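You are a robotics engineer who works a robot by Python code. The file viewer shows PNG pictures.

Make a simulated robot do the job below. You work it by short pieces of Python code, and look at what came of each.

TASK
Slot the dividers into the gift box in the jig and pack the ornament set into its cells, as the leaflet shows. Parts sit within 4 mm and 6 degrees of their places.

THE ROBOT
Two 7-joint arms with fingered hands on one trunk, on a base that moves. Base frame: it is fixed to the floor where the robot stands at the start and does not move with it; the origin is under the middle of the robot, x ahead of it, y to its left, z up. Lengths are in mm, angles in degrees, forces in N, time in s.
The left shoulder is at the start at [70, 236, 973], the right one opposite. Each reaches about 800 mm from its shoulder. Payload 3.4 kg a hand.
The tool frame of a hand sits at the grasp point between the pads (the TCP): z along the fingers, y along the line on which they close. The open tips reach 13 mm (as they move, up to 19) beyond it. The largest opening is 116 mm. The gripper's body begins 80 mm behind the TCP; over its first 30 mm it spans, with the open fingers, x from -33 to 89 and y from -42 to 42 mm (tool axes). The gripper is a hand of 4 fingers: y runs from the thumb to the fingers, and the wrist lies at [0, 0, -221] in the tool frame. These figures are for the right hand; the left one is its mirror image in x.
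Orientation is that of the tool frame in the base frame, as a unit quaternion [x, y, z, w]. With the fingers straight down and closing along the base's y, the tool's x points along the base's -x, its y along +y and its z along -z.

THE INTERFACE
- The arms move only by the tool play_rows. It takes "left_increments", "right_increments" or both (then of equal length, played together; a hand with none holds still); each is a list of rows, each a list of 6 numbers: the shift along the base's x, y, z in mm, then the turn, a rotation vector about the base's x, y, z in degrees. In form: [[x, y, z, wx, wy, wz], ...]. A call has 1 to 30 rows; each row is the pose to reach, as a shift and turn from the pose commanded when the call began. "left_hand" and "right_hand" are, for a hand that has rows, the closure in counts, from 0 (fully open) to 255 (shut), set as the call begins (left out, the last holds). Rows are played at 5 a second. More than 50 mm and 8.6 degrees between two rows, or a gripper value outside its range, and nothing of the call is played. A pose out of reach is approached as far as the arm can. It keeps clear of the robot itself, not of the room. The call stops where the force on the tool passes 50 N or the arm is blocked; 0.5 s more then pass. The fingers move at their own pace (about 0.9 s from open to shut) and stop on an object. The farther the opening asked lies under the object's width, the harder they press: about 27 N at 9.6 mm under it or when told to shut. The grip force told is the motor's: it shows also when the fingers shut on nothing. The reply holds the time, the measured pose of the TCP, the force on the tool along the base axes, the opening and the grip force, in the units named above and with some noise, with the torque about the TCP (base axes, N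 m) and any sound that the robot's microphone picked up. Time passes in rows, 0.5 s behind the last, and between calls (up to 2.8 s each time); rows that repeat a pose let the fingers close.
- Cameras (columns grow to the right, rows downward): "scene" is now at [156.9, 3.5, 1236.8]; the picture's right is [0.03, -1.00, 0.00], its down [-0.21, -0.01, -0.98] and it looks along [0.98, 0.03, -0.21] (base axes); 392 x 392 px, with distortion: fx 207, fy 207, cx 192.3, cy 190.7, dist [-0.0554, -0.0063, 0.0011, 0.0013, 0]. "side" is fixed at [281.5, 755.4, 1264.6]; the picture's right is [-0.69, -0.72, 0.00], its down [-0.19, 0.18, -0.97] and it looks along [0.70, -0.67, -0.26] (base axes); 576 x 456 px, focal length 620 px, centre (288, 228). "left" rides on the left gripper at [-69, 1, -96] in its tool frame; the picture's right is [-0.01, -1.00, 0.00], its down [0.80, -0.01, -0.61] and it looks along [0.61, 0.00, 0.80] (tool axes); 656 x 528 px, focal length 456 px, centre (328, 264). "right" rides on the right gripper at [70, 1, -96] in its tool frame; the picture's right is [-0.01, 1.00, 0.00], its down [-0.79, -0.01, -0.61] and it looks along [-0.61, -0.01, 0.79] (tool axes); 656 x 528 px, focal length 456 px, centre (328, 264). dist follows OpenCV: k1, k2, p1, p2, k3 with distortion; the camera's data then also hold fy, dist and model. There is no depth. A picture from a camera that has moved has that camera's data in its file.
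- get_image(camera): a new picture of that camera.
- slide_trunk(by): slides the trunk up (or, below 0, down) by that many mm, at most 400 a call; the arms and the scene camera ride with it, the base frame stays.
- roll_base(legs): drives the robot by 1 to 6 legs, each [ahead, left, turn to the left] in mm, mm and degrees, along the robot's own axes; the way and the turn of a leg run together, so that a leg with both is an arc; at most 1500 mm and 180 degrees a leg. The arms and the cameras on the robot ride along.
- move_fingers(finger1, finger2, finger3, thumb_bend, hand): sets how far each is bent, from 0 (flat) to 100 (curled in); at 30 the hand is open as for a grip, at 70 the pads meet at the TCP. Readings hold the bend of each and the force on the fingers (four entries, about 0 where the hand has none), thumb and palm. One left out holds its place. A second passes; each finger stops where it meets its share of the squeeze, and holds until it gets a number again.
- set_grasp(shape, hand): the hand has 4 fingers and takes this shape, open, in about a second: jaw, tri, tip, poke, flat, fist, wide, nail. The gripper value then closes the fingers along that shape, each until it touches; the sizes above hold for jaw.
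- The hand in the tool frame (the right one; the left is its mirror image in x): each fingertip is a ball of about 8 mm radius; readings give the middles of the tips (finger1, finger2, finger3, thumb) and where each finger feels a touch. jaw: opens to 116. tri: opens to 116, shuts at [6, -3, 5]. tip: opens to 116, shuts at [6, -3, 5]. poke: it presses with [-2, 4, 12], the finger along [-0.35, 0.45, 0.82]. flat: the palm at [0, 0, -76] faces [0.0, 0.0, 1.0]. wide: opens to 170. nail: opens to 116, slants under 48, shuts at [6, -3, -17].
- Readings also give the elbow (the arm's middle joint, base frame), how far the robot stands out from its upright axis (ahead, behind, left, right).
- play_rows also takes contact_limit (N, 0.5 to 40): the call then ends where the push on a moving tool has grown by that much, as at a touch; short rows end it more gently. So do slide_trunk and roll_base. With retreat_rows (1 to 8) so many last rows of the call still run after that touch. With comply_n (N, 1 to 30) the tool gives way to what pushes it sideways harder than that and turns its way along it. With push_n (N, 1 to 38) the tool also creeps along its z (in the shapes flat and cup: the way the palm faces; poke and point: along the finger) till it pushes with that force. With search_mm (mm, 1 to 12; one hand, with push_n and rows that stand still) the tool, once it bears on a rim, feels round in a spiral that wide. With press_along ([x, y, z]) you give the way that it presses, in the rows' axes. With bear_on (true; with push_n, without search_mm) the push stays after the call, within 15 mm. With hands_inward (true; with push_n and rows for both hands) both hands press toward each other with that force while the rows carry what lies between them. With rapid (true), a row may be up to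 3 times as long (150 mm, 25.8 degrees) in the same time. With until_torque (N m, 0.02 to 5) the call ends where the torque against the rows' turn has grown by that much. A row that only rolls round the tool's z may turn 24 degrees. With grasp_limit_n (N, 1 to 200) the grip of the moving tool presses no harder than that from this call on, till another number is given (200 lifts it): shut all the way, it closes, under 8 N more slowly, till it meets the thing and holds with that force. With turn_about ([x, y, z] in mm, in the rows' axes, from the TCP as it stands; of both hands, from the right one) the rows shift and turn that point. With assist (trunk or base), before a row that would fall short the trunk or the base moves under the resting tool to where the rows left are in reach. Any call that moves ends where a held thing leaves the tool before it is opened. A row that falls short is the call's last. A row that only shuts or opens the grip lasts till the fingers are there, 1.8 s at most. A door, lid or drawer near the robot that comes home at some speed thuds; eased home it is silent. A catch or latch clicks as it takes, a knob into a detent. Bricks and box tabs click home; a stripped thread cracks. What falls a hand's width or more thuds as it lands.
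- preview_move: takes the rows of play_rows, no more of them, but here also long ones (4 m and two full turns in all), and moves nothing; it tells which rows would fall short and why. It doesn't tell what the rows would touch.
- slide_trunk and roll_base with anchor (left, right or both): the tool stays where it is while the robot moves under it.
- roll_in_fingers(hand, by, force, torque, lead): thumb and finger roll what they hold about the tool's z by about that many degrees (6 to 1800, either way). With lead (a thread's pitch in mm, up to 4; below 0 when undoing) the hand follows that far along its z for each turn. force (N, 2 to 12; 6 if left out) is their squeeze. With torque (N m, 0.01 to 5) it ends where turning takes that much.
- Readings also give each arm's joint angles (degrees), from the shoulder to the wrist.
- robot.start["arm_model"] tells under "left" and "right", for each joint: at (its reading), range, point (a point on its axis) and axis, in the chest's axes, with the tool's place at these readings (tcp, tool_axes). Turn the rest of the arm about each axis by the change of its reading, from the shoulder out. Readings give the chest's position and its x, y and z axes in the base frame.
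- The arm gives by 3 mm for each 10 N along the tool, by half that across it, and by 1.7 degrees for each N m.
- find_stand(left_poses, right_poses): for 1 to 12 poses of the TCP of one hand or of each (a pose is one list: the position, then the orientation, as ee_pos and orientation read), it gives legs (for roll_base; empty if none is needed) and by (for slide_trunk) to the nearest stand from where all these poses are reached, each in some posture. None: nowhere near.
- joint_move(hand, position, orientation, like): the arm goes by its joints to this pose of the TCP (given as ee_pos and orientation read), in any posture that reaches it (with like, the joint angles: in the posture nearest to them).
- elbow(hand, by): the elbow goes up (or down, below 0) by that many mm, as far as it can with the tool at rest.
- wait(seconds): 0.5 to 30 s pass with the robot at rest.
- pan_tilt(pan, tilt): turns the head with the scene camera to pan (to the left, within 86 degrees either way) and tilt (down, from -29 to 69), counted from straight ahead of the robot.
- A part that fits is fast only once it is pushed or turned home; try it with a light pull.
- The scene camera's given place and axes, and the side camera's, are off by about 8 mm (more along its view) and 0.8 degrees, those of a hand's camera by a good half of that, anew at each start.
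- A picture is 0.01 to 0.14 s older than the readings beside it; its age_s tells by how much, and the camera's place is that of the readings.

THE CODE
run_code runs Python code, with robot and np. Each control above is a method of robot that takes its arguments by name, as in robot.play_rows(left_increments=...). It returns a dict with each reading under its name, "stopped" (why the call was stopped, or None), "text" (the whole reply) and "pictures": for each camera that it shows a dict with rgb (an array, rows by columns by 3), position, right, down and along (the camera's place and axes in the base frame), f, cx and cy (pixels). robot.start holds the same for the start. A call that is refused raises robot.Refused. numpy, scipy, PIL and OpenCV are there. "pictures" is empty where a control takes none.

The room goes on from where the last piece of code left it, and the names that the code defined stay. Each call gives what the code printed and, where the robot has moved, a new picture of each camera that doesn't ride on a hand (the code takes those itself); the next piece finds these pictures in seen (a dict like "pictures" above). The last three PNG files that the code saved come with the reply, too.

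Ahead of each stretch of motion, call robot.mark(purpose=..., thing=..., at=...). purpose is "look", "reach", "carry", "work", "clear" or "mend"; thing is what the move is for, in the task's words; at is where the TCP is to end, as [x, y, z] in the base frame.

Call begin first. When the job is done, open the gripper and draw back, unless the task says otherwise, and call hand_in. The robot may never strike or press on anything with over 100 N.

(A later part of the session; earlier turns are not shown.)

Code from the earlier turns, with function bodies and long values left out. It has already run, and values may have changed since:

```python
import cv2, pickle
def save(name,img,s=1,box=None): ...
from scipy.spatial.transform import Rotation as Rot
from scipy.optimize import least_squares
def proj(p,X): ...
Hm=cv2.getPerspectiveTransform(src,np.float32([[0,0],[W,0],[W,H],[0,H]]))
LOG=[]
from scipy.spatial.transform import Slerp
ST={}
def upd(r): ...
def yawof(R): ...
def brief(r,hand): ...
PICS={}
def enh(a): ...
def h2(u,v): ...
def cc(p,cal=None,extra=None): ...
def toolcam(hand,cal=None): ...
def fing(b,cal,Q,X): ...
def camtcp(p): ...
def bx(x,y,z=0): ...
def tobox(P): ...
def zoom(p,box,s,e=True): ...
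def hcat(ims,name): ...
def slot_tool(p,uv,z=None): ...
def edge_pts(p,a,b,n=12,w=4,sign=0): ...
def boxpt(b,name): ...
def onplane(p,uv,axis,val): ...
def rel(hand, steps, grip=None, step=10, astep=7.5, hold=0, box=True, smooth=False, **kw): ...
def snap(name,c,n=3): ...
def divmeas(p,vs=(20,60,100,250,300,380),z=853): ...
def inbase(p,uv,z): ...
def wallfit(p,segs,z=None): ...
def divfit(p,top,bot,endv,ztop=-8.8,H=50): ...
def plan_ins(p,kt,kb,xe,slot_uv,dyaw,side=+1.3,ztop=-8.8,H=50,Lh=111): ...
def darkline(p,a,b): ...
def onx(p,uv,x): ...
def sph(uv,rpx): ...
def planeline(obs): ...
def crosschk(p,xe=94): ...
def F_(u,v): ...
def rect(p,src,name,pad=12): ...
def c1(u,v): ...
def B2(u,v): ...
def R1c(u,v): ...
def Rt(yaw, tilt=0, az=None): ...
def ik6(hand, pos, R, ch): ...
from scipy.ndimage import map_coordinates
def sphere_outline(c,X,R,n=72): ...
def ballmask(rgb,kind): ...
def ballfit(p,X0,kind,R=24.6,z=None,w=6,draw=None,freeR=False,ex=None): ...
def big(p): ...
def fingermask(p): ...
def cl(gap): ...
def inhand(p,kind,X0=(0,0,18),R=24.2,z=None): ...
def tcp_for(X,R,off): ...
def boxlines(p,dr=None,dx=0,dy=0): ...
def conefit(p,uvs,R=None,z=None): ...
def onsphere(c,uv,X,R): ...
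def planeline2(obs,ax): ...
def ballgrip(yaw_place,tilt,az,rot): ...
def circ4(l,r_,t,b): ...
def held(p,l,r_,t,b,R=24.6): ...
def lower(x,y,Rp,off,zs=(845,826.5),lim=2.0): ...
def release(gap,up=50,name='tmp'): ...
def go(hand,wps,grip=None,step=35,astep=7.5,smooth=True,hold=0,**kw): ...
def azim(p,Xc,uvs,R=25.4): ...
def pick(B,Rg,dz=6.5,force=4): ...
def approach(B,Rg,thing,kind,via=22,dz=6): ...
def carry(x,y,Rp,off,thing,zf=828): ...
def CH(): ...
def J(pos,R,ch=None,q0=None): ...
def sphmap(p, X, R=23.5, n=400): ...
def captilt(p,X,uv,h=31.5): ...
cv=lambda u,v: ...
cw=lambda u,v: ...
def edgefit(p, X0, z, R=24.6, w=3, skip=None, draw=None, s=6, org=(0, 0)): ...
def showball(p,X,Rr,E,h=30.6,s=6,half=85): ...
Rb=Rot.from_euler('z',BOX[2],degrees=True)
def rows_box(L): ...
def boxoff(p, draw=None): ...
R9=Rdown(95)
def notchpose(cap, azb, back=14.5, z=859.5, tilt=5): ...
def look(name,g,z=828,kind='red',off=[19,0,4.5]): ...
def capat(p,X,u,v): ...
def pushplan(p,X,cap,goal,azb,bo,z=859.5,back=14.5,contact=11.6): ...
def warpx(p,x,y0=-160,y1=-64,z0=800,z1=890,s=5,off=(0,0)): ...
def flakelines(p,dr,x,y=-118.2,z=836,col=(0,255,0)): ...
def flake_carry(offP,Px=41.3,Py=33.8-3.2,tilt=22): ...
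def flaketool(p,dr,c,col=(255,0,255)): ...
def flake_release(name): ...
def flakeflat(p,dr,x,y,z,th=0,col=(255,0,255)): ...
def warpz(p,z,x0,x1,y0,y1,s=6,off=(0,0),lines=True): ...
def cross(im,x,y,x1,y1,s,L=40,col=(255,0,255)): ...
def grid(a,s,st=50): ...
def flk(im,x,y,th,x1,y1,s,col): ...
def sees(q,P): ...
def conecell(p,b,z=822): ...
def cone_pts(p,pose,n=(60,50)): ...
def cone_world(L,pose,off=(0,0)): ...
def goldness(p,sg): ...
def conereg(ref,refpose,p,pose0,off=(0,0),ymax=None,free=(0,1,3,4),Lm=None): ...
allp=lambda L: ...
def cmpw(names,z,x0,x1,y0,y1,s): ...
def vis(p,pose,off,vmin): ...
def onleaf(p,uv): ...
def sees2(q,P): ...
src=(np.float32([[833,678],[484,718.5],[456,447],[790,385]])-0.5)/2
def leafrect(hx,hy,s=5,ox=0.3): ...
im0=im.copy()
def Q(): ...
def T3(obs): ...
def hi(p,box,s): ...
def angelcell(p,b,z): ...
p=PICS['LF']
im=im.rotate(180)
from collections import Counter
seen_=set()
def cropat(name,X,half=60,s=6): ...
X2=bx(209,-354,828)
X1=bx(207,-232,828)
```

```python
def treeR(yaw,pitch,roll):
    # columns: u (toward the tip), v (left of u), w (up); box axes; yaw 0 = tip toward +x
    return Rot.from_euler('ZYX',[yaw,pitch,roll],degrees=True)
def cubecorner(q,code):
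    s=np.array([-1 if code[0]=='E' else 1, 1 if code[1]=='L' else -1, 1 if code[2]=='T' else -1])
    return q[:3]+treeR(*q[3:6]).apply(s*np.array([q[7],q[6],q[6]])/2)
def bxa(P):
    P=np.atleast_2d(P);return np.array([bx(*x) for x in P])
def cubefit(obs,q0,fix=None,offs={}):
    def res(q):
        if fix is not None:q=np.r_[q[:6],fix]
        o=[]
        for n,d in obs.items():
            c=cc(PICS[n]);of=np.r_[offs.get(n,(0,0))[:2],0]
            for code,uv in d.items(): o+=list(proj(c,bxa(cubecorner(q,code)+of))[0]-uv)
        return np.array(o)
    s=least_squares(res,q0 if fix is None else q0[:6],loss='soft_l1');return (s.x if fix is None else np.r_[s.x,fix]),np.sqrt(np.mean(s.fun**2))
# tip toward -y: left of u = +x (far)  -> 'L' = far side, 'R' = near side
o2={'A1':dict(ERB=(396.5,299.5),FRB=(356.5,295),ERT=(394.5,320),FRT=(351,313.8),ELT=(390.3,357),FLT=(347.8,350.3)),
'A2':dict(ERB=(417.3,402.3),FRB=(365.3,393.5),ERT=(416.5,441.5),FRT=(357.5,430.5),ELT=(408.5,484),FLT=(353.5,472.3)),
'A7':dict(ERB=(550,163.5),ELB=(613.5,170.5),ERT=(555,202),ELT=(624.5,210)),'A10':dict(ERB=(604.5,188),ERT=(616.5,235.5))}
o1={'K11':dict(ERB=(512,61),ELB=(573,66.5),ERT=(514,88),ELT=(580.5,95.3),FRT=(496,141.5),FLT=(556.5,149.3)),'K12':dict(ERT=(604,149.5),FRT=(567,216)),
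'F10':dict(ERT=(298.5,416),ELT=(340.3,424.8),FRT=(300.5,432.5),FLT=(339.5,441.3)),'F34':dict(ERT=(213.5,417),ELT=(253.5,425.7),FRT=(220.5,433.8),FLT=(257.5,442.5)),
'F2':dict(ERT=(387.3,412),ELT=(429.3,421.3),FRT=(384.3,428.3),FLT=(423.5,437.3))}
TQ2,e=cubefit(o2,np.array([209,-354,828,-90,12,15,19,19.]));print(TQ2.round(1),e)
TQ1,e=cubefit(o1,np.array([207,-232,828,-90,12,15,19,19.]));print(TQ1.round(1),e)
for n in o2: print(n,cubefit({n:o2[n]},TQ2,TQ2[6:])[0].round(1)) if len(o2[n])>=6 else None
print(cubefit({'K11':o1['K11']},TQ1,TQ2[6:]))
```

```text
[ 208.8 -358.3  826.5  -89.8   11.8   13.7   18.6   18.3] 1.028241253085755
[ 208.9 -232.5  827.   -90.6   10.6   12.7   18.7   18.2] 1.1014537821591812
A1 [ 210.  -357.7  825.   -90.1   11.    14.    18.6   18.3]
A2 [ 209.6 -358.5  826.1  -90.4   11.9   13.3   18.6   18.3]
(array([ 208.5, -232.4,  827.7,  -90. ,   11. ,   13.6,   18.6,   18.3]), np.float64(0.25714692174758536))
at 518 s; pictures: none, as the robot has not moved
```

```python
for l in LOG:
    if 425<l['clock']<499:
        print(l['clock'],tobox(l['left_ee_pos']).round(1),'y%.0f'%yawof(Rot.from_quat(l['left_orientation'])),l['left_shape'],l['left_finger_gap'],l['left_gripper_force'],[t[1] for t in l['left_fingertips']],[t[2] for t in l['left_fingertips']],l['left_finger forces'][:5],l['stopped'] and l['stopped'][:30])
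```

```text
427.9 [ 75.7  30.8 909.7] y95 jaw 12.0 0.1 [15.5, 14.2, -15.2, -14.9] [5.0, 5.4, 4.8, 4.2] [0.1, 0.1, 0.0, 0.0, 0.0] None
430.4 [  72.6 -258.3  880.7] y95 jaw 46.8 0.1 [31.9, 31.3, -32.5, -31.2] [5.2, 4.8, 5.6, 5.2] [0.0, 0.0, 0.0, 0.1, 0.0] None
433.0 [  75.7 -253.3  828.1] y95 jaw 46.8 0.1 [31.9, 31.3, -32.5, -31.2] [5.2, 4.8, 5.6, 5.2] [0.1, 0.1, 0.0, 0.0, 0.1] None
434.9 [  73.8 -256.9  826.4] y95 jaw 22.4 3.0 [21.7, 17.5, -15.1, -19.7] [5.1, 3.8, 4.8, 4.4] [3.2, 2.6, 2.8, 0.0, 3.0] None
438.0 [ 92.2 -46.4 883.7] y95 jaw 22.4 4.0 [21.7, 17.5, -14.9, -19.7] [5.1, 3.8, 4.5, 4.4] [4.2, 3.5, 4.0, 0.0, 3.5] None
439.0 [ 90.5 -47.6 871.2] y95 jaw 22.4 3.6 [21.7, 17.5, -14.9, -19.7] [5.1, 3.8, 4.5, 4.4] [4.3, 3.3, 4.0, 0.1, 3.6] None
439.5 [ 90.4 -46.2 872.3] y95 jaw 22.4 4.1 [21.7, 17.5, -14.9, -19.7] [5.1, 3.8, 4.5, 4.4] [4.3, 3.4, 3.9, 0.1, 3.7] None
442.0 [ 84.2 -47.4 890.5] y95 jaw 47.9 0.1 [32.8, 31.8, -31.9, -32.5] [4.6, 5.1, 4.4, 5.6] [0.0, 0.0, 0.0, 0.0, 0.0] None
443.2 [ 35.6 -49.1 875.1] y95 jaw 47.9 0.0 [32.8, 31.8, -31.9, -32.5] [4.6, 5.1, 4.4, 5.6] [0.0, 0.0, 0.0, 0.0, 0.0] None
444.0 [ 35.5 -49.2 875. ] y95 fingers 34.9 0.0 [32.8, 31.8, -31.9, -16.9] [4.6, 5.1, 4.4, 5.5] [0.0, 0.0, 0.1, 0.0, 0.0] None
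446.3 [ 35.2 -51.1 829.2] y95 fingers 34.9 0.1 [32.8, 31.8, -31.9, -16.9] [4.6, 5.1, 4.4, 5.5] [0.1, 0.0, 0.1, 0.0, 0.0] None
447.1 [ 42.1 -51.  830.6] y95 fingers 34.9 0.1 [32.8, 31.8, -31.9, -16.9] [4.6, 5.1, 4.4, 5.5] [0.0, 0.0, 0.1, 0.0, 0.0] None
448.8 [ 71.2 -59.  890.4] y95 fingers 34.9 0.1 [32.8, 31.8, -31.9, -16.9] [4.6, 5.1, 4.4, 5.5] [0.0, 0.0, 0.0, 0.1, 0.1] None
451.5 [ 244.6 -259.   947.3] y170 jaw 115.6 0.1 [65.0, 65.6, -66.7, -65.9] [4.5, 5.1, 4.8, 5.2] [0.0, 0.0, 0.0, 0.0, 0.0] None
454.2 [ 140.3 -257.   879.4] y95 jaw 47.8 0.1 [31.7, 32.0, -32.4, -31.8] [4.9, 4.3, 4.1, 5.2] [0.0, 0.0, 0.0, 0.0, 0.1] None
456.9 [ 140.8 -259.4  826.3] y95 jaw 47.8 0.1 [31.7, 32.0, -32.4, -31.8] [4.9, 4.3, 4.1, 5.2] [0.1, 0.0, 0.0, 0.0, 0.0] None
458.5 [ 141.5 -261.1  828. ] y95 jaw 22.6 3.5 [20.9, 16.6, -19.0, -20.2] [5.6, 4.3, 5.3, 4.5] [2.7, 1.9, 1.5, 0.0, 2.8] None
461.7 [ 51.  -43.6 884.2] y91 jaw 23.7 2.9 [20.9, 16.6, -19.1, -19.1] [5.6, 4.3, 3.4, 3.8] [2.9, 2.0, 1.8, 0.0, 3.0] None
462.9 [ 49.6 -44.7 868.1] y91 jaw 23.7 3.0 [20.9, 16.6, -19.1, -19.1] [5.6, 4.3, 3.4, 3.8] [2.9, 2.2, 1.8, 0.0, 2.8] None
463.3 [ 51.9 -44.5 866.7] y91 jaw 23.7 3.1 [20.9, 16.6, -19.1, -19.1] [5.6, 4.3, 3.4, 3.8] [3.0, 2.0, 1.8, 0.1, 3.0] None
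465.8 [ 70.  -53.6 892.3] y95 jaw 55.6 0.0 [35.9, 36.5, -35.7, -36.1] [4.5, 4.7, 4.8, 5.6] [0.0, 0.1, 0.1, 0.1, 0.1] None
469.3 [ 137.7 -379.1  875.3] y-175 jaw 85.8 0.1 [51.9, 51.7, -51.4, -51.2] [5.5, 5.0, 4.3, 5.8] [0.0, 0.0, 0.1, 0.0, 0.1] None
472.1 [ 140.7 -379.9  820. ] y-175 jaw 85.8 0.1 [51.9, 51.7, -51.4, -51.2] [5.5, 5.0, 4.3, 5.8] [0.1, 0.0, 0.0, 0.1, 0.0] None
473.2 [ 140.8 -379.3  815.9] y-175 jaw 85.8 0.0 [51.9, 51.7, -51.4, -51.2] [5.5, 5.0, 4.3, 5.8] [0.1, 0.1, 0.1, 0.0, 0.0] stopped in row 1 (left hand): 
475.7 [ 141.3 -379.   816.9] y-175 jaw 70.3 3.7 [44.0, 45.0, -43.7, -42.8] [4.9, 4.8, 4.3, 3.5] [3.3, 3.1, 2.4, 0.0, 3.0] None
476.9 [ 141.  -377.6  829.8] y-175 jaw 42.3 0.1 [29.2, 31.1, -28.9, -29.7] [4.8, 4.8, 5.0, 5.0] [0.0, 0.0, 0.0, 0.0, 0.1] stopped in row 4 (left hand): 
479.4 [ 126.6 -378.7  831.1] y-175 jaw 0.7 3.9 [5.2, 6.2, -6.9, -6.4] [4.2, 3.6, 3.7, 3.5] [0.0, 0.0, 0.0, 0.1, 0.1] None
480.4 [ 125.1 -378.2  849. ] y-175 jaw 0.3 4.1 [5.2, 6.7, -6.9, -6.4] [4.2, 3.5, 3.7, 3.5] [0.0, 0.1, 0.0, 0.0, 0.0] None
483.3 [ 129.5 -357.9  855.7] y95 jaw 59.9 0.1 [37.9, 38.3, -37.3, -37.4] [4.9, 5.3, 5.3, 4.5] [0.1, 0.0, 0.1, 0.1, 0.0] None
485.3 [ 127.  -357.1  818.7] y93 jaw 59.9 0.1 [37.9, 38.3, -37.3, -37.4] [4.9, 5.3, 5.3, 4.5] [0.0, 0.0, 0.0, 0.0, 0.0] None
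487.5 [ 125.7 -356.9  818.6] y93 jaw 29.3 2.3 [24.6, 29.0, -29.8, -17.4] [5.2, 4.7, 5.0, 5.0] [4.3, 2.6, 2.0, 0.1, 4.2] None
488.5 [ 124.2 -357.   831.7] y93 jaw 30.4 2.6 [23.8, 29.0, -29.8, -17.4] [4.3, 4.7, 5.0, 5.0] [1.9, 2.5, 2.1, 0.0, 2.4] None
493.0 [-33.2 -49.7 877. ] y1 jaw 29.8 2.2 [23.8, 29.0, -29.8, -17.8] [4.3, 4.7, 5.0, 4.0] [1.5, 2.4, 2.0, 0.0, 1.8] None
494.0 [-36.4 -49.3 869. ] y1 jaw 29.8 2.6 [23.8, 29.0, -29.8, -17.8] [4.3, 4.7, 5.0, 4.0] [1.5, 2.3, 2.0, 0.0, 1.8] None
496.4 [-37.  -50.1 890.3] y0 jaw 59.7 0.2 [37.5, 38.1, -38.1, -37.8] [4.6, 5.0, 5.1, 4.5] [0.0, 0.0, 0.1, 0.0, 0.0] None
at 518 s; pictures: none, as the robot has not moved
```

```python
def treegrip(q,s=39,up=5.7):
    R=treeR(q[3],q[4],0);return q[:3]+R.apply([s,0,up])
RT9=Rt(95.03,11.3,-85);RT5=Rt(185.03,11.3,5.03)
q=np.array([208.7,-232.4,827.0,-90,11.3,13.5,18.6,18.3]);G=treegrip(q);print(G)
for pos,R in [(bx(*G),RT9),(bx(-42,10.6,870),RT5),(bx(-42,56.4,870),RT5),(bx(G[0],G[1]-126,G[2]),RT9)]:
    print(J(pos,R))
H=G+[0,-6,55]
robot.mark(purpose='reach',thing='tree',at=bx(*G).tolist())
r=go('left',[(bx(20,-100,905),R9,40),(bx(165,-240,905),RT9,40),(bx(*H),RT9,25)],grip=cl(60),grasp_limit_n=20)
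p=snap('T1','left',4);save('a.png',enh(big(p)))
```

```text
[ 208.7 -271.8  824.9]
(array([  68.,   18.,  -88.,   39., -108.,   79.,   44.]), np.float64(0.1))
(array([ 51., 102., -86., 119., -93.,  65., 127.]), np.float64(0.0))
(array([ 50., 106., -88., 115., -89.,  63., 117.]), np.float64(0.0))
(array([  69.,   -7.,  -82.,   12., -114.,   74.,   42.]), np.float64(27.2))
t 521.5 stop None pos [1239.4, -66.5, 883.5] yaw 95.39 z [-0.016, 0.201, -0.98] F [-0.6, 0.7, -0.1] M [0.02, 0.0, 0.01] gap 60.2 gf 0.1 q [70.6, 24.0, -80.1, 52.3, -113.1, 89.1, 49.3]
    ["left joints allow a turn about the tool's z of: [220.0, -130.0]"]
at 521 s; pictures: scene, side, a.png
```

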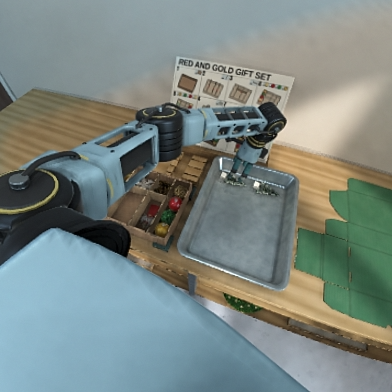

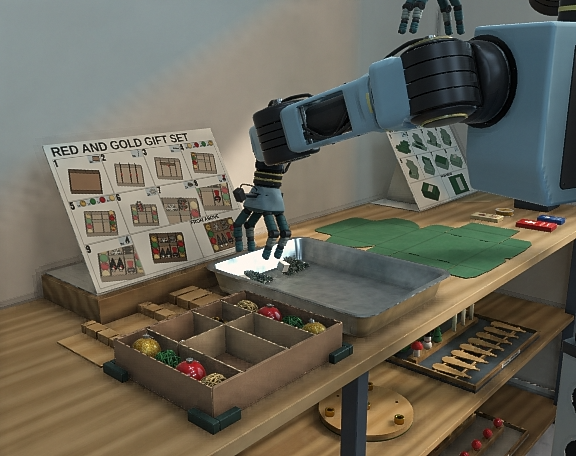

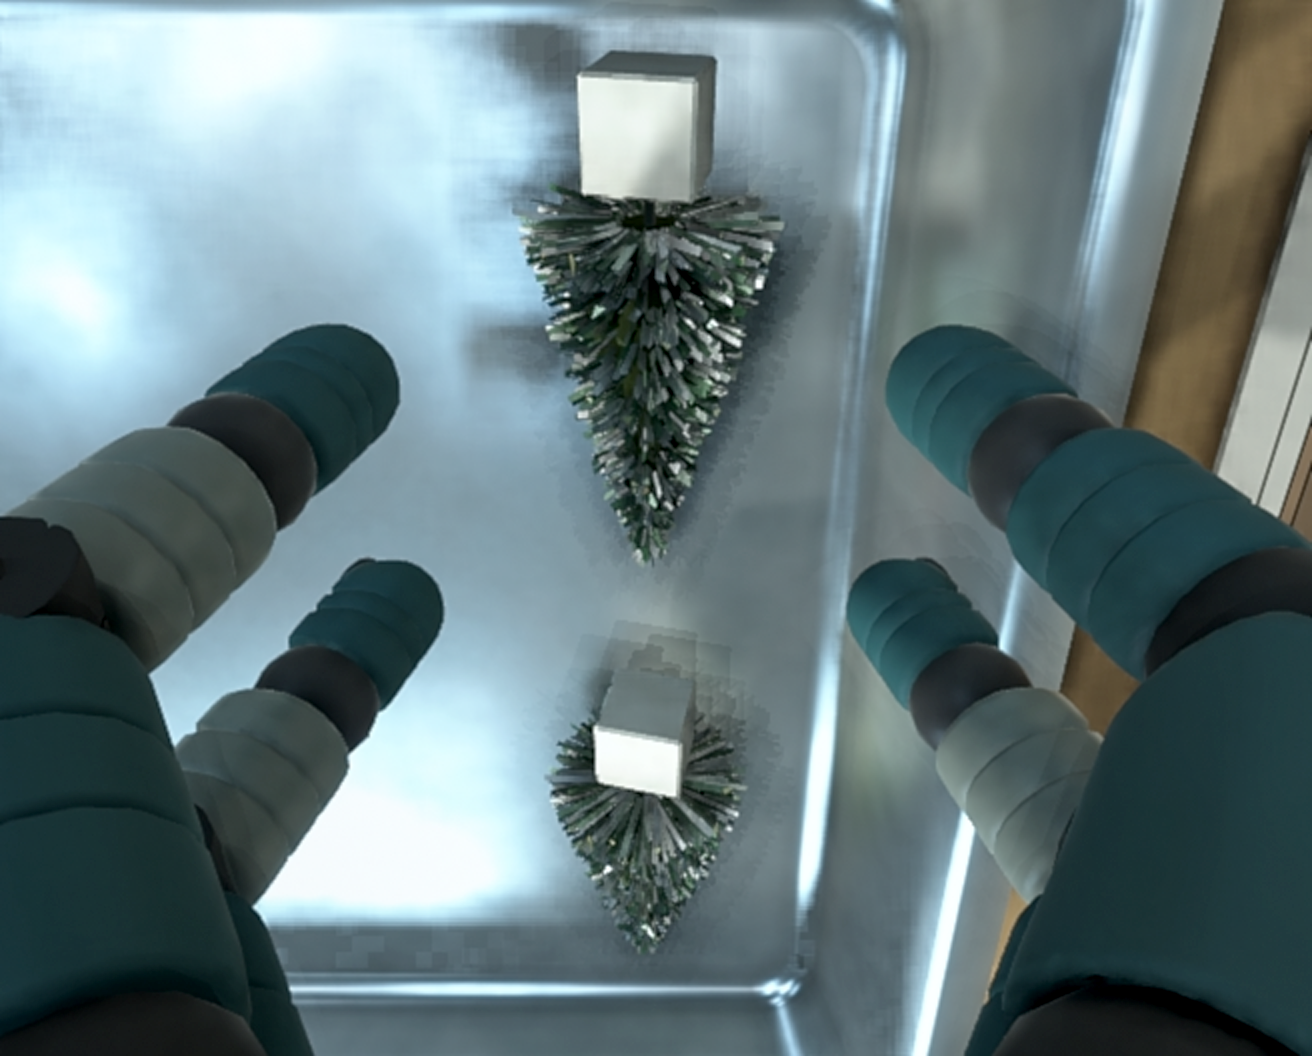

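```python
CE=[('E'+a,'F'+a) for a in('LT','RT','LB','RB')]+[(e+a,e+b) for e in 'EF' for a,b in(('LT','RT'),('LB','RB'),('LT','LB'),('RT','RB'))]
def cubeedges(q,C):
    # visible edges (at least one adjoining face looks at the camera)
    R=treeR(*q[3:6]).as_matrix();N={'E':-R[:,0],'F':R[:,0],'L':R[:,1],'R':-R[:,1],'T':R[:,2],'B':-R[:,2]};out=[]
    for a,b in CE:
        A,B=cubecorner(q,a),cubecorner(q,b);fs=[x for x,y in zip(a,b) if x==y];m=(A+B)/2;d=(C-m)/np.linalg.norm(C-m)
        v=[N[f]@d for f in fs]
        if max(v)>.06: out.append((a,b,min(v)))
    return out
def cuberefine(p,q,off=(0,0),rng=(4,2.5,1.5),skip=(),prior=None):
    c=cc(p);of=np.r_[off[:2],0];C=tobox(c['position'])-of;g=cv2.GaussianBlur(p['rgb'].astype(np.float32).mean(2),(0,0),.7);ex=fingermask(p);q=np.array(q,float);q0=q.copy()
    for w in rng:
        ob=[]
        for a,b,mv in cubeedges(q,C):
            if (a,b) in skip or -.02<mv<.1:continue
            A,B=proj(c,bxa([cubecorner(q,a)+of,cubecorner(q,b)+of]));L=np.linalg.norm(B-A)
            if L<6:continue
            n=np.array([-(B-A)[1],(B-A)[0]])/L
            for t in np.linspace(.15,.85,max(3,int(L/4))):
                m=A+t*(B-A);ts=np.arange(-w,w+.01,.1);uv=m+ts[:,None]*n
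                if uv.min()<2 or uv[:,0].max()>653 or uv[:,1].max()>525 or ex[np.int32(uv[:,1]),np.int32(uv[:,0])].any():continue
                f=map_coordinates(g,[uv[:,1]+.5*n[1],uv[:,0]+.5*n[0]],order=1)-map_coordinates(g,[uv[:,1]-.5*n[1],uv[:,0]-.5*n[0]],order=1);i=np.argmax(abs(f))
                if abs(f[i])>3 and 0<i<len(ts)-1:ob.append((a,b,uv[i]))
        def res(x):
            qq=np.r_[x,q[6:]];P={k:v for k,v in zip(cs,proj(c,bxa([cubecorner(qq,k)+of for k in cs])))};o=[]
            for a,b,uv in ob:
                d=P[b]-P[a];o.append((d[0]*(uv-P[a])[1]-d[1]*(uv-P[a])[0])/np.linalg.norm(d))
            return np.r_[o,(x-q0[:6])*(.05 if prior is None else np.array(prior))]
        cs=sorted({k for o in ob for k in o[:2]});s=least_squares(res,q[:6],loss='cauchy',f_scale=.5);q[:6]=s.x
    return q,len(ob),np.median(abs(s.fun[:-6]))
def treedraw(p,q,off=(0,0),s=2,im=None):
    c=cc(p);of=np.r_[off[:2],0];C=tobox(c['position'])-of
    if im is None:im=enh(cv2.resize(p['rgb'],None,fx=s,fy=s,interpolation=cv2.INTER_CUBIC)).copy()
    P=lambda X:np.int32((proj(c,bxa(np.atleast_2d(X)+of))+.5)*s*4-2)
    for a,b,mv in cubeedges(q,C):
        A,B=P([cubecorner(q,a),cubecorner(q,b)]);cv2.line(im,tuple(map(int,A)),tuple(map(int,B)),(255,0,0),1,cv2.LINE_AA,2)
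    R=treeR(*q[3:6]);th=np.radians(np.arange(0,361,10))
    for st in(13,40,67,94):
        r=23.9-.2*st;cv2.polylines(im,[P(q[:3]+R.apply(np.c_[np.full_like(th,st),r*np.cos(th),r*np.sin(th)]))],False,(255,0,255),1,cv2.LINE_AA,2)
    cv2.polylines(im,[P(q[:3]+R.apply([[0,0,0],[96,0,0]]))],False,(255,255,0),1,cv2.LINE_AA,2)
    return im
p=PICS['T1'];q1,n,e=cuberefine(p,q,rng=(6,3,1.5));print(q1.round(1),n,e)
q2,n,e=cuberefine(p,np.r_[TQ2[:6],18.6,18.3],rng=(6,3,1.5));print(q2.round(1),n,e)
im=treedraw(p,q1,s=3);im=treedraw(p,q2,s=3,im=im);save('a.png',im[:1500,600:1400])
t,R=ST['left'];print(tobox(t),treegrip(q1))
```

```text
[ 208.8 -232.8  824.6  -89.4   14.1   14.9   18.6   18.3] 90 0.2516945376142637
[ 208.9 -354.3  830.5  -91.1   11.    12.5   18.6   18.3] 58 0.29006304984981734
[ 208.6 -279.9  883.9] [ 209.3 -272.   820.7]
at 521 s; pictures: a.png
```

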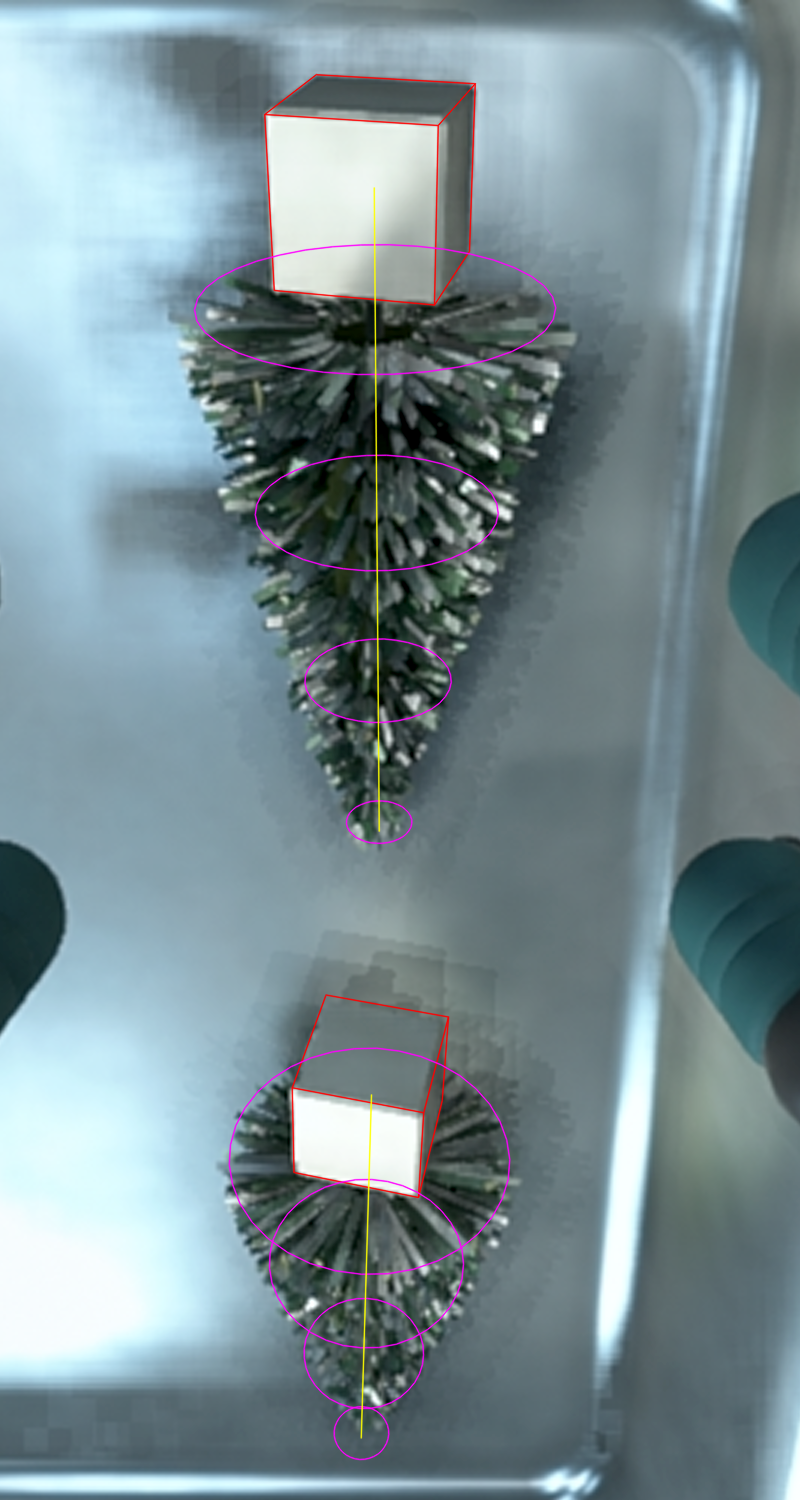

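```python
G=np.array([208.8,-271.8,824.9])
r=go('left',[(bx(*(G+[0,-2,22])),RT9,15),(bx(*(G+[0,0,1])),RT9,6)],contact_limit=2.5)
p=snap('T2','left',4);t,R=ST['left'];print(tobox(t))
q1,n,e=cuberefine(p,q,rng=(8,4,1.5));print(q1.round(1),n,e)
save('a.png',treedraw(p,q1))
def tipsin(q,r=None):
    r=r or ST['r'];t,R=ST['left'];Rq=treeR(q[3],q[4],0)
    return [Rq.inv().apply(tobox(t+R.apply(x))-q[:3]).round(1).tolist() for x in r['left_fingertips']]
print(tipsin(q1),tipsin(q))
```

```text
t 524.5 stop None pos [1235.6, -57.9, 824.6] yaw 94.81 z [-0.015, 0.192, -0.981] F [-0.4, 0.0, 0.8] M [-0.01, 0.02, -0.01] gap 60.2 gf 0.0 q [65.7, 21.0, -81.4, 44.7, -114.2, 81.3, 46.0]
    ["left joints allow a turn about the tool's z of: [210.0, -130.0]"]
[ 205.7 -271.4  825. ]
[ 208.7 -232.8  826.4  -89.2   14.2   15.2   18.6   18.3] 128 0.22725007061645264
[[18.5, -41.1, 1.8], [56.6, -42.0, 3.8], [57.8, 33.9, 4.0], [20.2, 34.9, 2.7]] [[19.7, -40.8, 0.5], [57.9, -41.2, 0.5], [58.0, 34.7, 0.5], [20.3, 35.2, 1.1]]
at 524 s; pictures: scene, side, a.png
```

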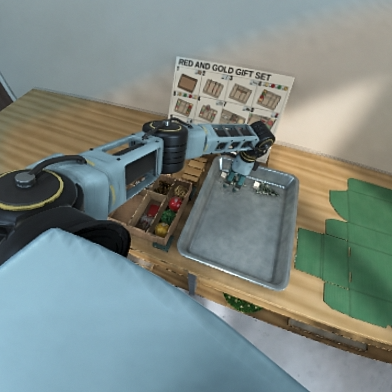

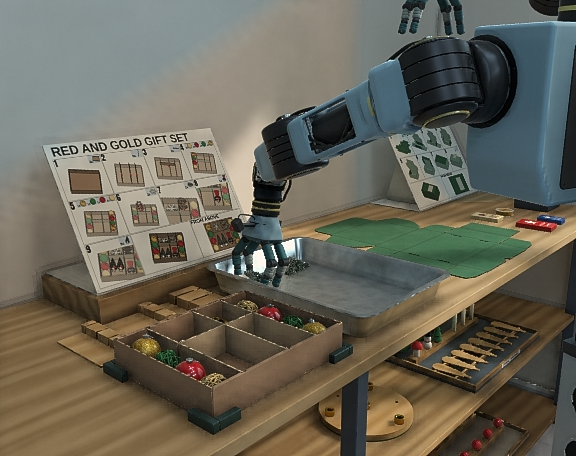

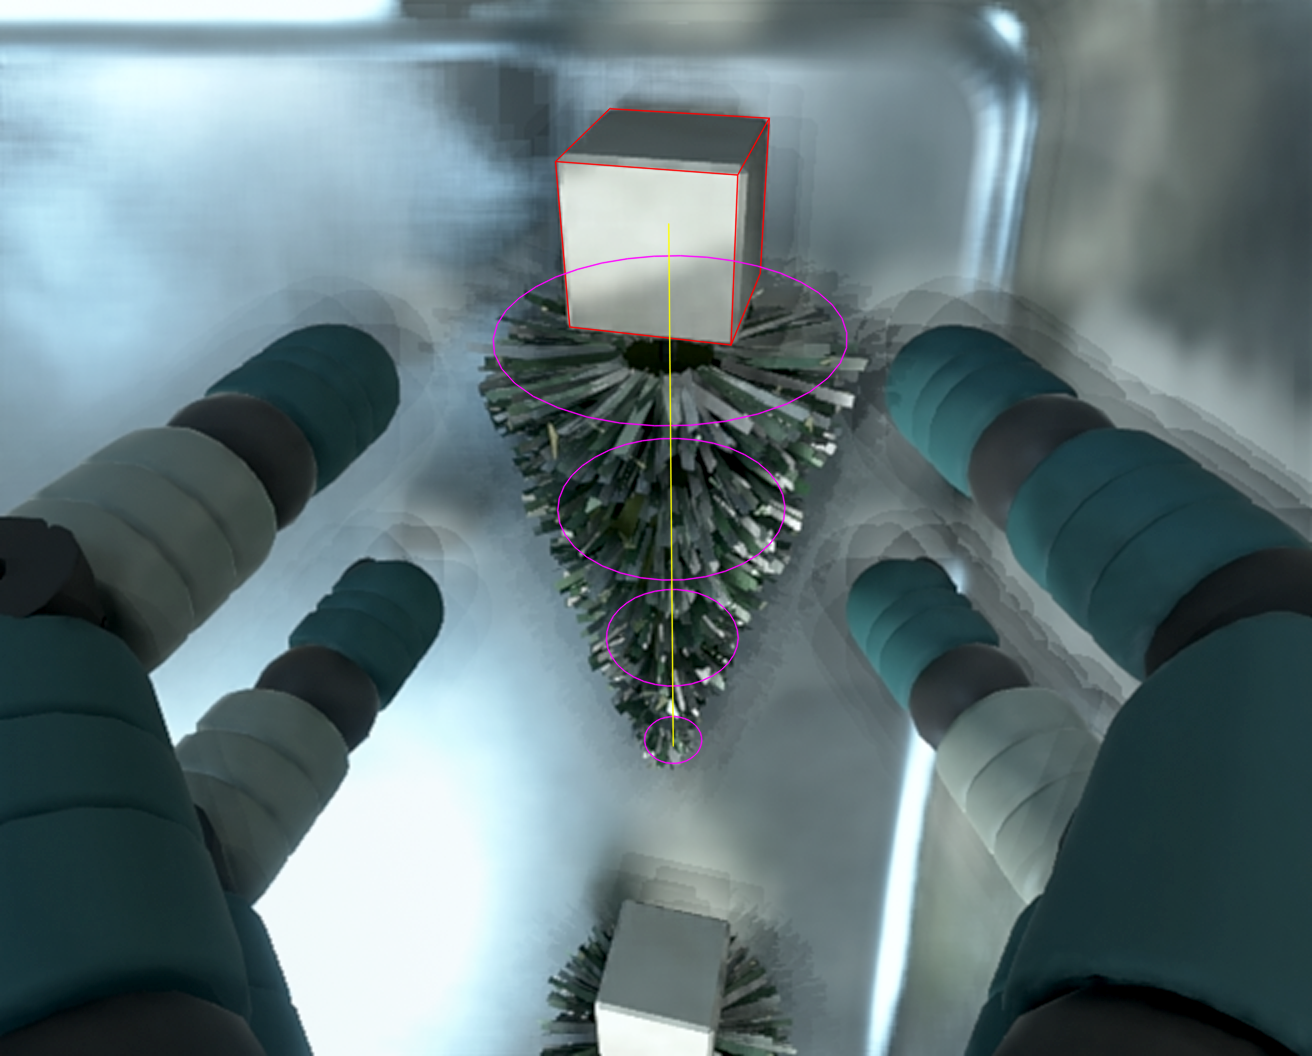

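```python
r=rel('left',[(3.0,0,0)],step=3,hold=1)
p=snap('T3','left',2);q1,n,e=cuberefine(p,q1,rng=(8,4,1.5));print(q1.round(1),tipsin(q1))
lat=np.mean([x[1] for x in tipsin(q1)]);print(lat)
if abs(lat)<1.5:
    r=upd(robot.play_rows(left_increments=[[0,0,0,0,0,0]]*2,left_hand=255,grasp_limit_n=3));brief(r,'left')
    print(r['left_fingertips'],r['left_finger forces'],r.get('left_touch'))
    p=snap('T4','left',3);q1,n,e=cuberefine(p,q1,rng=(8,4,1.5));print(q1.round(1),tipsin(q1))
save('a.png',treedraw(p,q1))
```

```text
t 525.2 stop None pos [1239.2, -58.2, 823.2] yaw 94.89 z [-0.017, 0.191, -0.981] F [-0.1, -0.1, -0.2] M [-0.03, -0.01, 0.01] gap 60.2 gf 0.1 q [65.9, 19.9, -81.4, 42.3, -114.0, 81.0, 44.9]
    ["left joints allow a turn about the tool's z of: [210.0, -130.0]"]
   box [ 209.7 -271.6  823.2]
[ 209.5 -232.9  825.2  -89.3   14.4   15.1   18.6   18.3] [[19.3, -37.7, 1.4], [57.5, -38.5, 3.5], [58.5, 37.4, 3.6], [20.9, 38.2, 2.1]]
-0.15000000000000036
t 527.1 stop None pos [1239.7, -58.2, 823.5] yaw 94.81 z [-0.015, 0.192, -0.981] F [-0.4, 0.0, -0.3] M [-0.02, 0.03, 0.01] gap 28.8 gf 3.1 q [66.0, 19.7, -81.4, 42.1, -114.0, 80.9, 44.7]
    ["left joints allow a turn about the tool's z of: [210.0, -130.0]"]
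[[-18.9, 26.2, 4.6], [18.4, 18.7, 5.0], [19.4, -16.3, 4.7], [-18.8, -25.4, 3.8]] [1.4, 2.0, 2.3, 0.0, 1.2, 0.0] [[-20.3, 19.2, 6.0], [17.1, 10.8, 5.5], [16.8, -10.5, 8.3], [-20.2, -18.8, 5.9]]
[ 210.5 -232.2  825.3  -89.6   14.4   15.4   18.6   18.3] [[20.3, -26.4, 2.3], [57.6, -19.3, 4.1], [58.9, 15.7, 4.6], [20.8, 25.2, 3.4]]
at 527 s; pictures: scene, side, a.png
```

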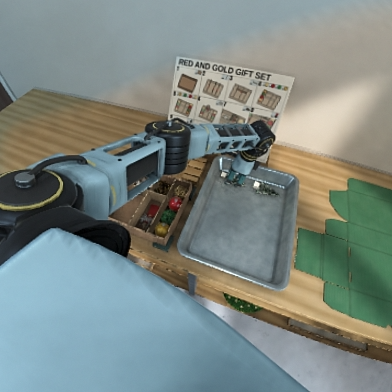

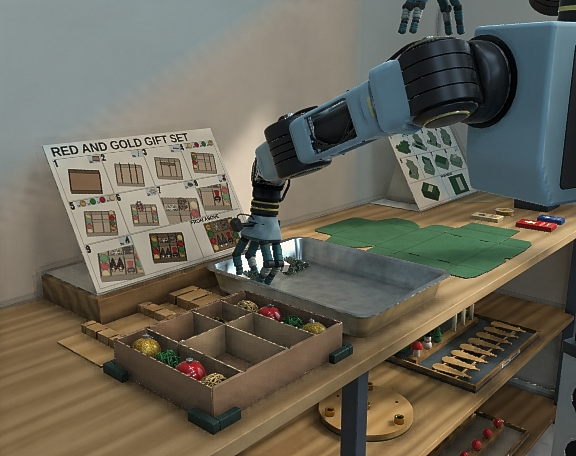

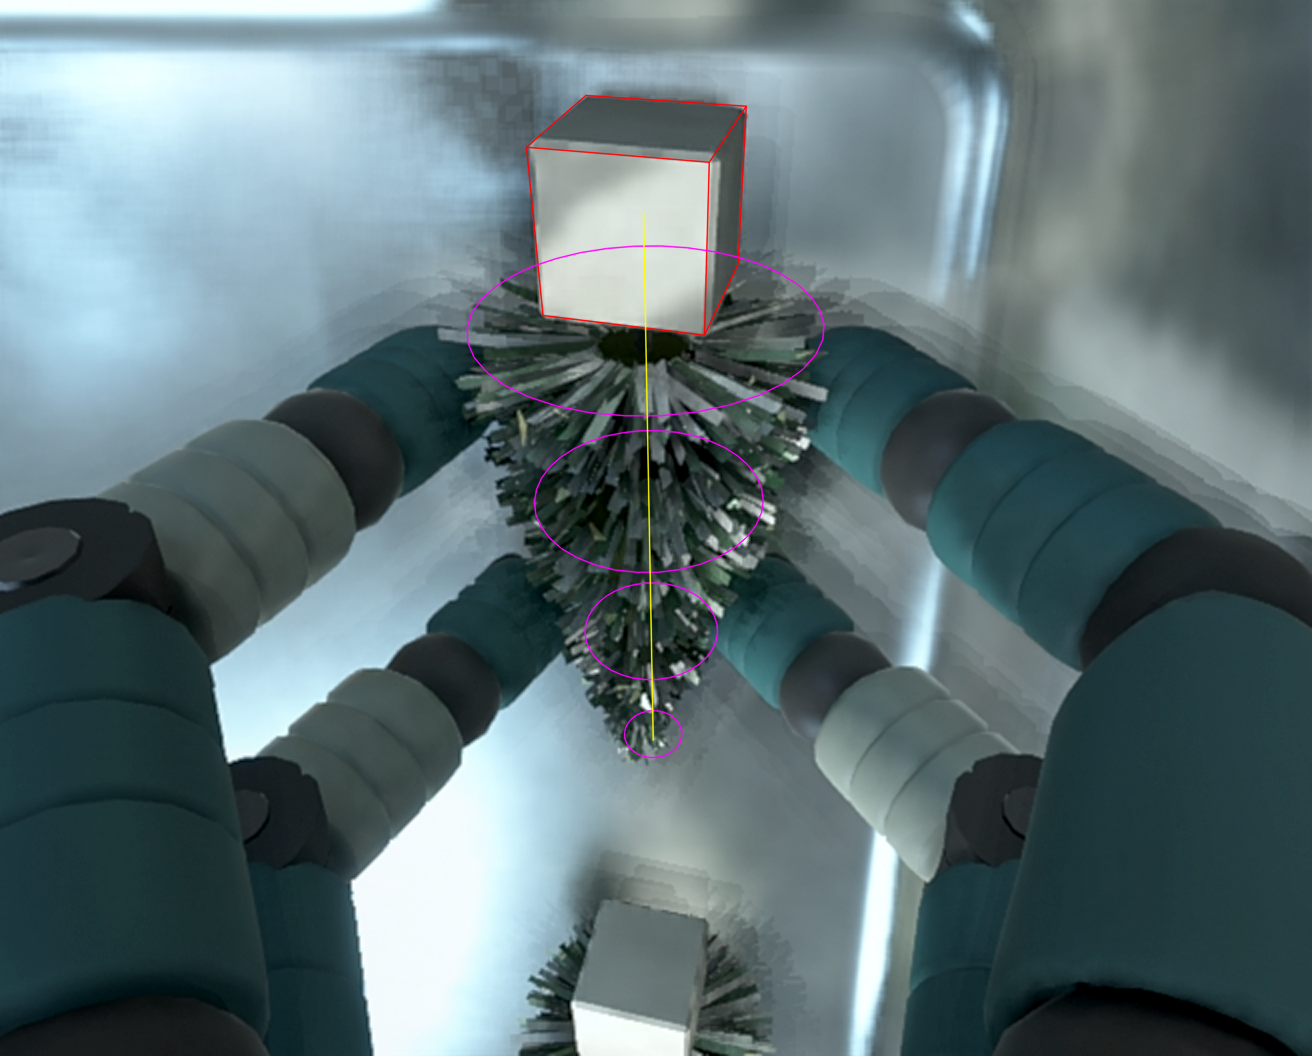

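```python
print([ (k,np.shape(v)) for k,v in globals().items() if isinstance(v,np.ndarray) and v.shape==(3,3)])
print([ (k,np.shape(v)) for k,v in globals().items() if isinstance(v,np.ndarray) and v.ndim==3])
```

```text
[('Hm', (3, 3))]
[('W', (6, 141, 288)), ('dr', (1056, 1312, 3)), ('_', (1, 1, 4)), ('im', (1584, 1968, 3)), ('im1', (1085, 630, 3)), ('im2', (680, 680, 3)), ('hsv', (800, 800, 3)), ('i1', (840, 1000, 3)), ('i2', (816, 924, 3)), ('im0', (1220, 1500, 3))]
at 527 s; pictures: none, as the robot has not moved
```

```python
print(src,Hm)
s=5
im=im0.copy()
def L2(P,s=5):P=np.atleast_2d(P);return np.c_[(150-P[:,1])*s,(122-P[:,0])*s]
for y in(81,-13.4,-80):cv2.line(im,*[tuple(map(int,v)) for v in L2([[-120,y],[120,y]])],(0,255,255),1)
for x in(30.8,-108,108.8):cv2.line(im,*[tuple(map(int,v)) for v in L2([[x,-145],[x,145]])],(0,255,255),1)
for y0 in (56.4,10.6):
    qq=np.array([-80.7,y0,825,0,12.2,15,18.6,18.3])
    for a,b,mv in cubeedges(qq,np.array([-80,y0,1e5])):
        A,B=L2([cubecorner(qq,a),cubecorner(qq,b)]);cv2.line(im,tuple(map(int,A)),tuple(map(int,B)),(255,0,0),1)
    A,B=L2(qq[:3]+treeR(*qq[3:6]).apply([[0,0,0],[96,0,0]]));cv2.line(im,tuple(map(int,A)),tuple(map(int,B)),(255,0,255),1)
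save('a.png',im[400:1220,250:1220],1.5)
```

```text
[[416.2 338.8]
 [241.8 359. ]
 [227.8 223.2]
 [394.8 192.2]] [[    7.9    -2.9    91.4]
 [    0.8     8.1 -1202.9]
 [   -0.      0.      1. ]]
at 527 s; pictures: a.png
```

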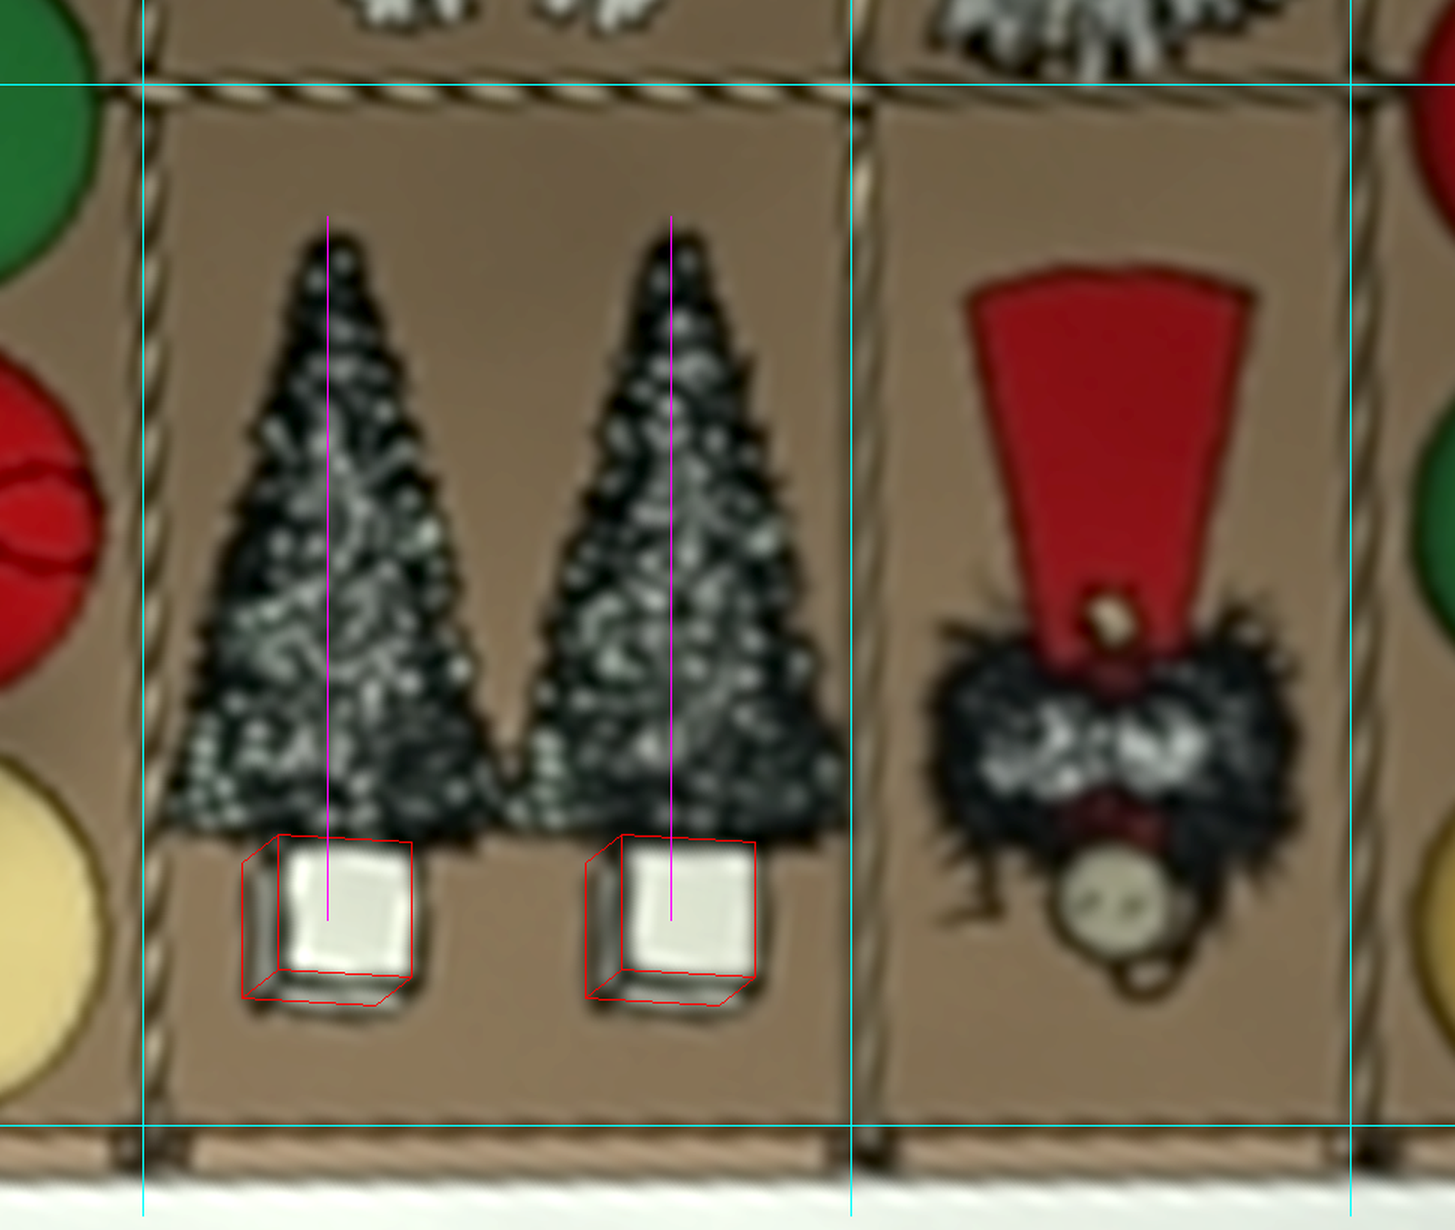

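```python
def inhand_tree(q,off=(0,0)):
    t,R=ST['left'];Rq=Rb*treeR(*q[3:6]);return R.inv().apply(bx(*(q[:3]+np.r_[off[:2],0]))-t),R.inv()*Rq
def tree_from_hand(ih,off=(0,0)):
    t,R=ST['left'];return np.r_[tobox(t+R.apply(ih[0]))-np.r_[off[:2],0],(Rb.inv()*R*ih[1]).as_euler('ZYX',degrees=True),18.6,18.3]
print(Rb.as_euler('ZYX',degrees=True))
IH=inhand_tree(q1);IH0=IH;Z0=q1[2];print(IH[0],IH[1].as_euler('ZYX',degrees=True))
Rplace=Rb*treeR(0,q1[4],q1[5])*IH[1].inv()
tp=bx(-80.9+1.2,10.8-2.8,Z0+62)-Rplace.apply(IH[0]);print(tobox(tp),Rplace.as_matrix()[:,2],yawof(Rplace))
robot.mark(purpose='carry',thing='tree',at=(tp-[0,0,15]).tolist())
t,R=ST['left'];Rm=Slerp([0,1],Rot.concatenate([R,Rplace]))
r=go('left',[(t+[0,0,8],R,4),(t+[0,0,35],R,12),(bx(195,-255,903),Rm(.1),25),(bx(70,-100,912),Rm(.65),35),(tp+[5,-5,14],Rplace,25),(tp,Rplace,8)])
print(r['left_fingertips'],r['left_finger forces'])
p=snap('T5','left',4);b=boxoff(p);print(b);b=b[0]
qh,n,e=cuberefine(p,tree_from_hand(IH,b),off=b,rng=(8,4,1.5));print(qh.round(1),n,e,tree_from_hand(IH,b).round(1))
save('a.png',treedraw(p,qh,off=b))
```

```text
[5. 0. 0.]
[-39.5  -0.    5.9] [  -0.6   -3.3 -164.9]
[-39.8   7.6 885.4] [-0.2 -0.  -1. ] -175.55373951247054
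t 532.9 stop None pos [967.6, 198.3, 886.5] yaw -175.61 z [-0.197, -0.013, -0.98] F [0.1, -0.1, 0.0] M [0.01, -0.01, -0.02] gap 29.1 gf 3.3 q [44.1, 104.3, -77.9, 121.4, -91.0, 65.6, 126.7]
    ["left joints allow a turn about the tool's z of: [290.0, -40.0]"]
[[-18.8, 25.0, 4.4], [18.4, 18.7, 5.0], [19.4, -16.3, 4.7], [-18.8, -25.4, 3.8]] [1.7, 2.0, 2.3, 0.0, 1.6, 0.1]
(array([ 3. , -3.4, -0.1]), 43, 12)
[-81.5  10.9 888.2  -1.7  14.6  15.   18.6  18.3] 140 0.2824407526185331 [-81.   10.4 888.7  -0.1  14.7  15.4  18.6  18.3]
at 533 s; pictures: scene, side, a.png
```

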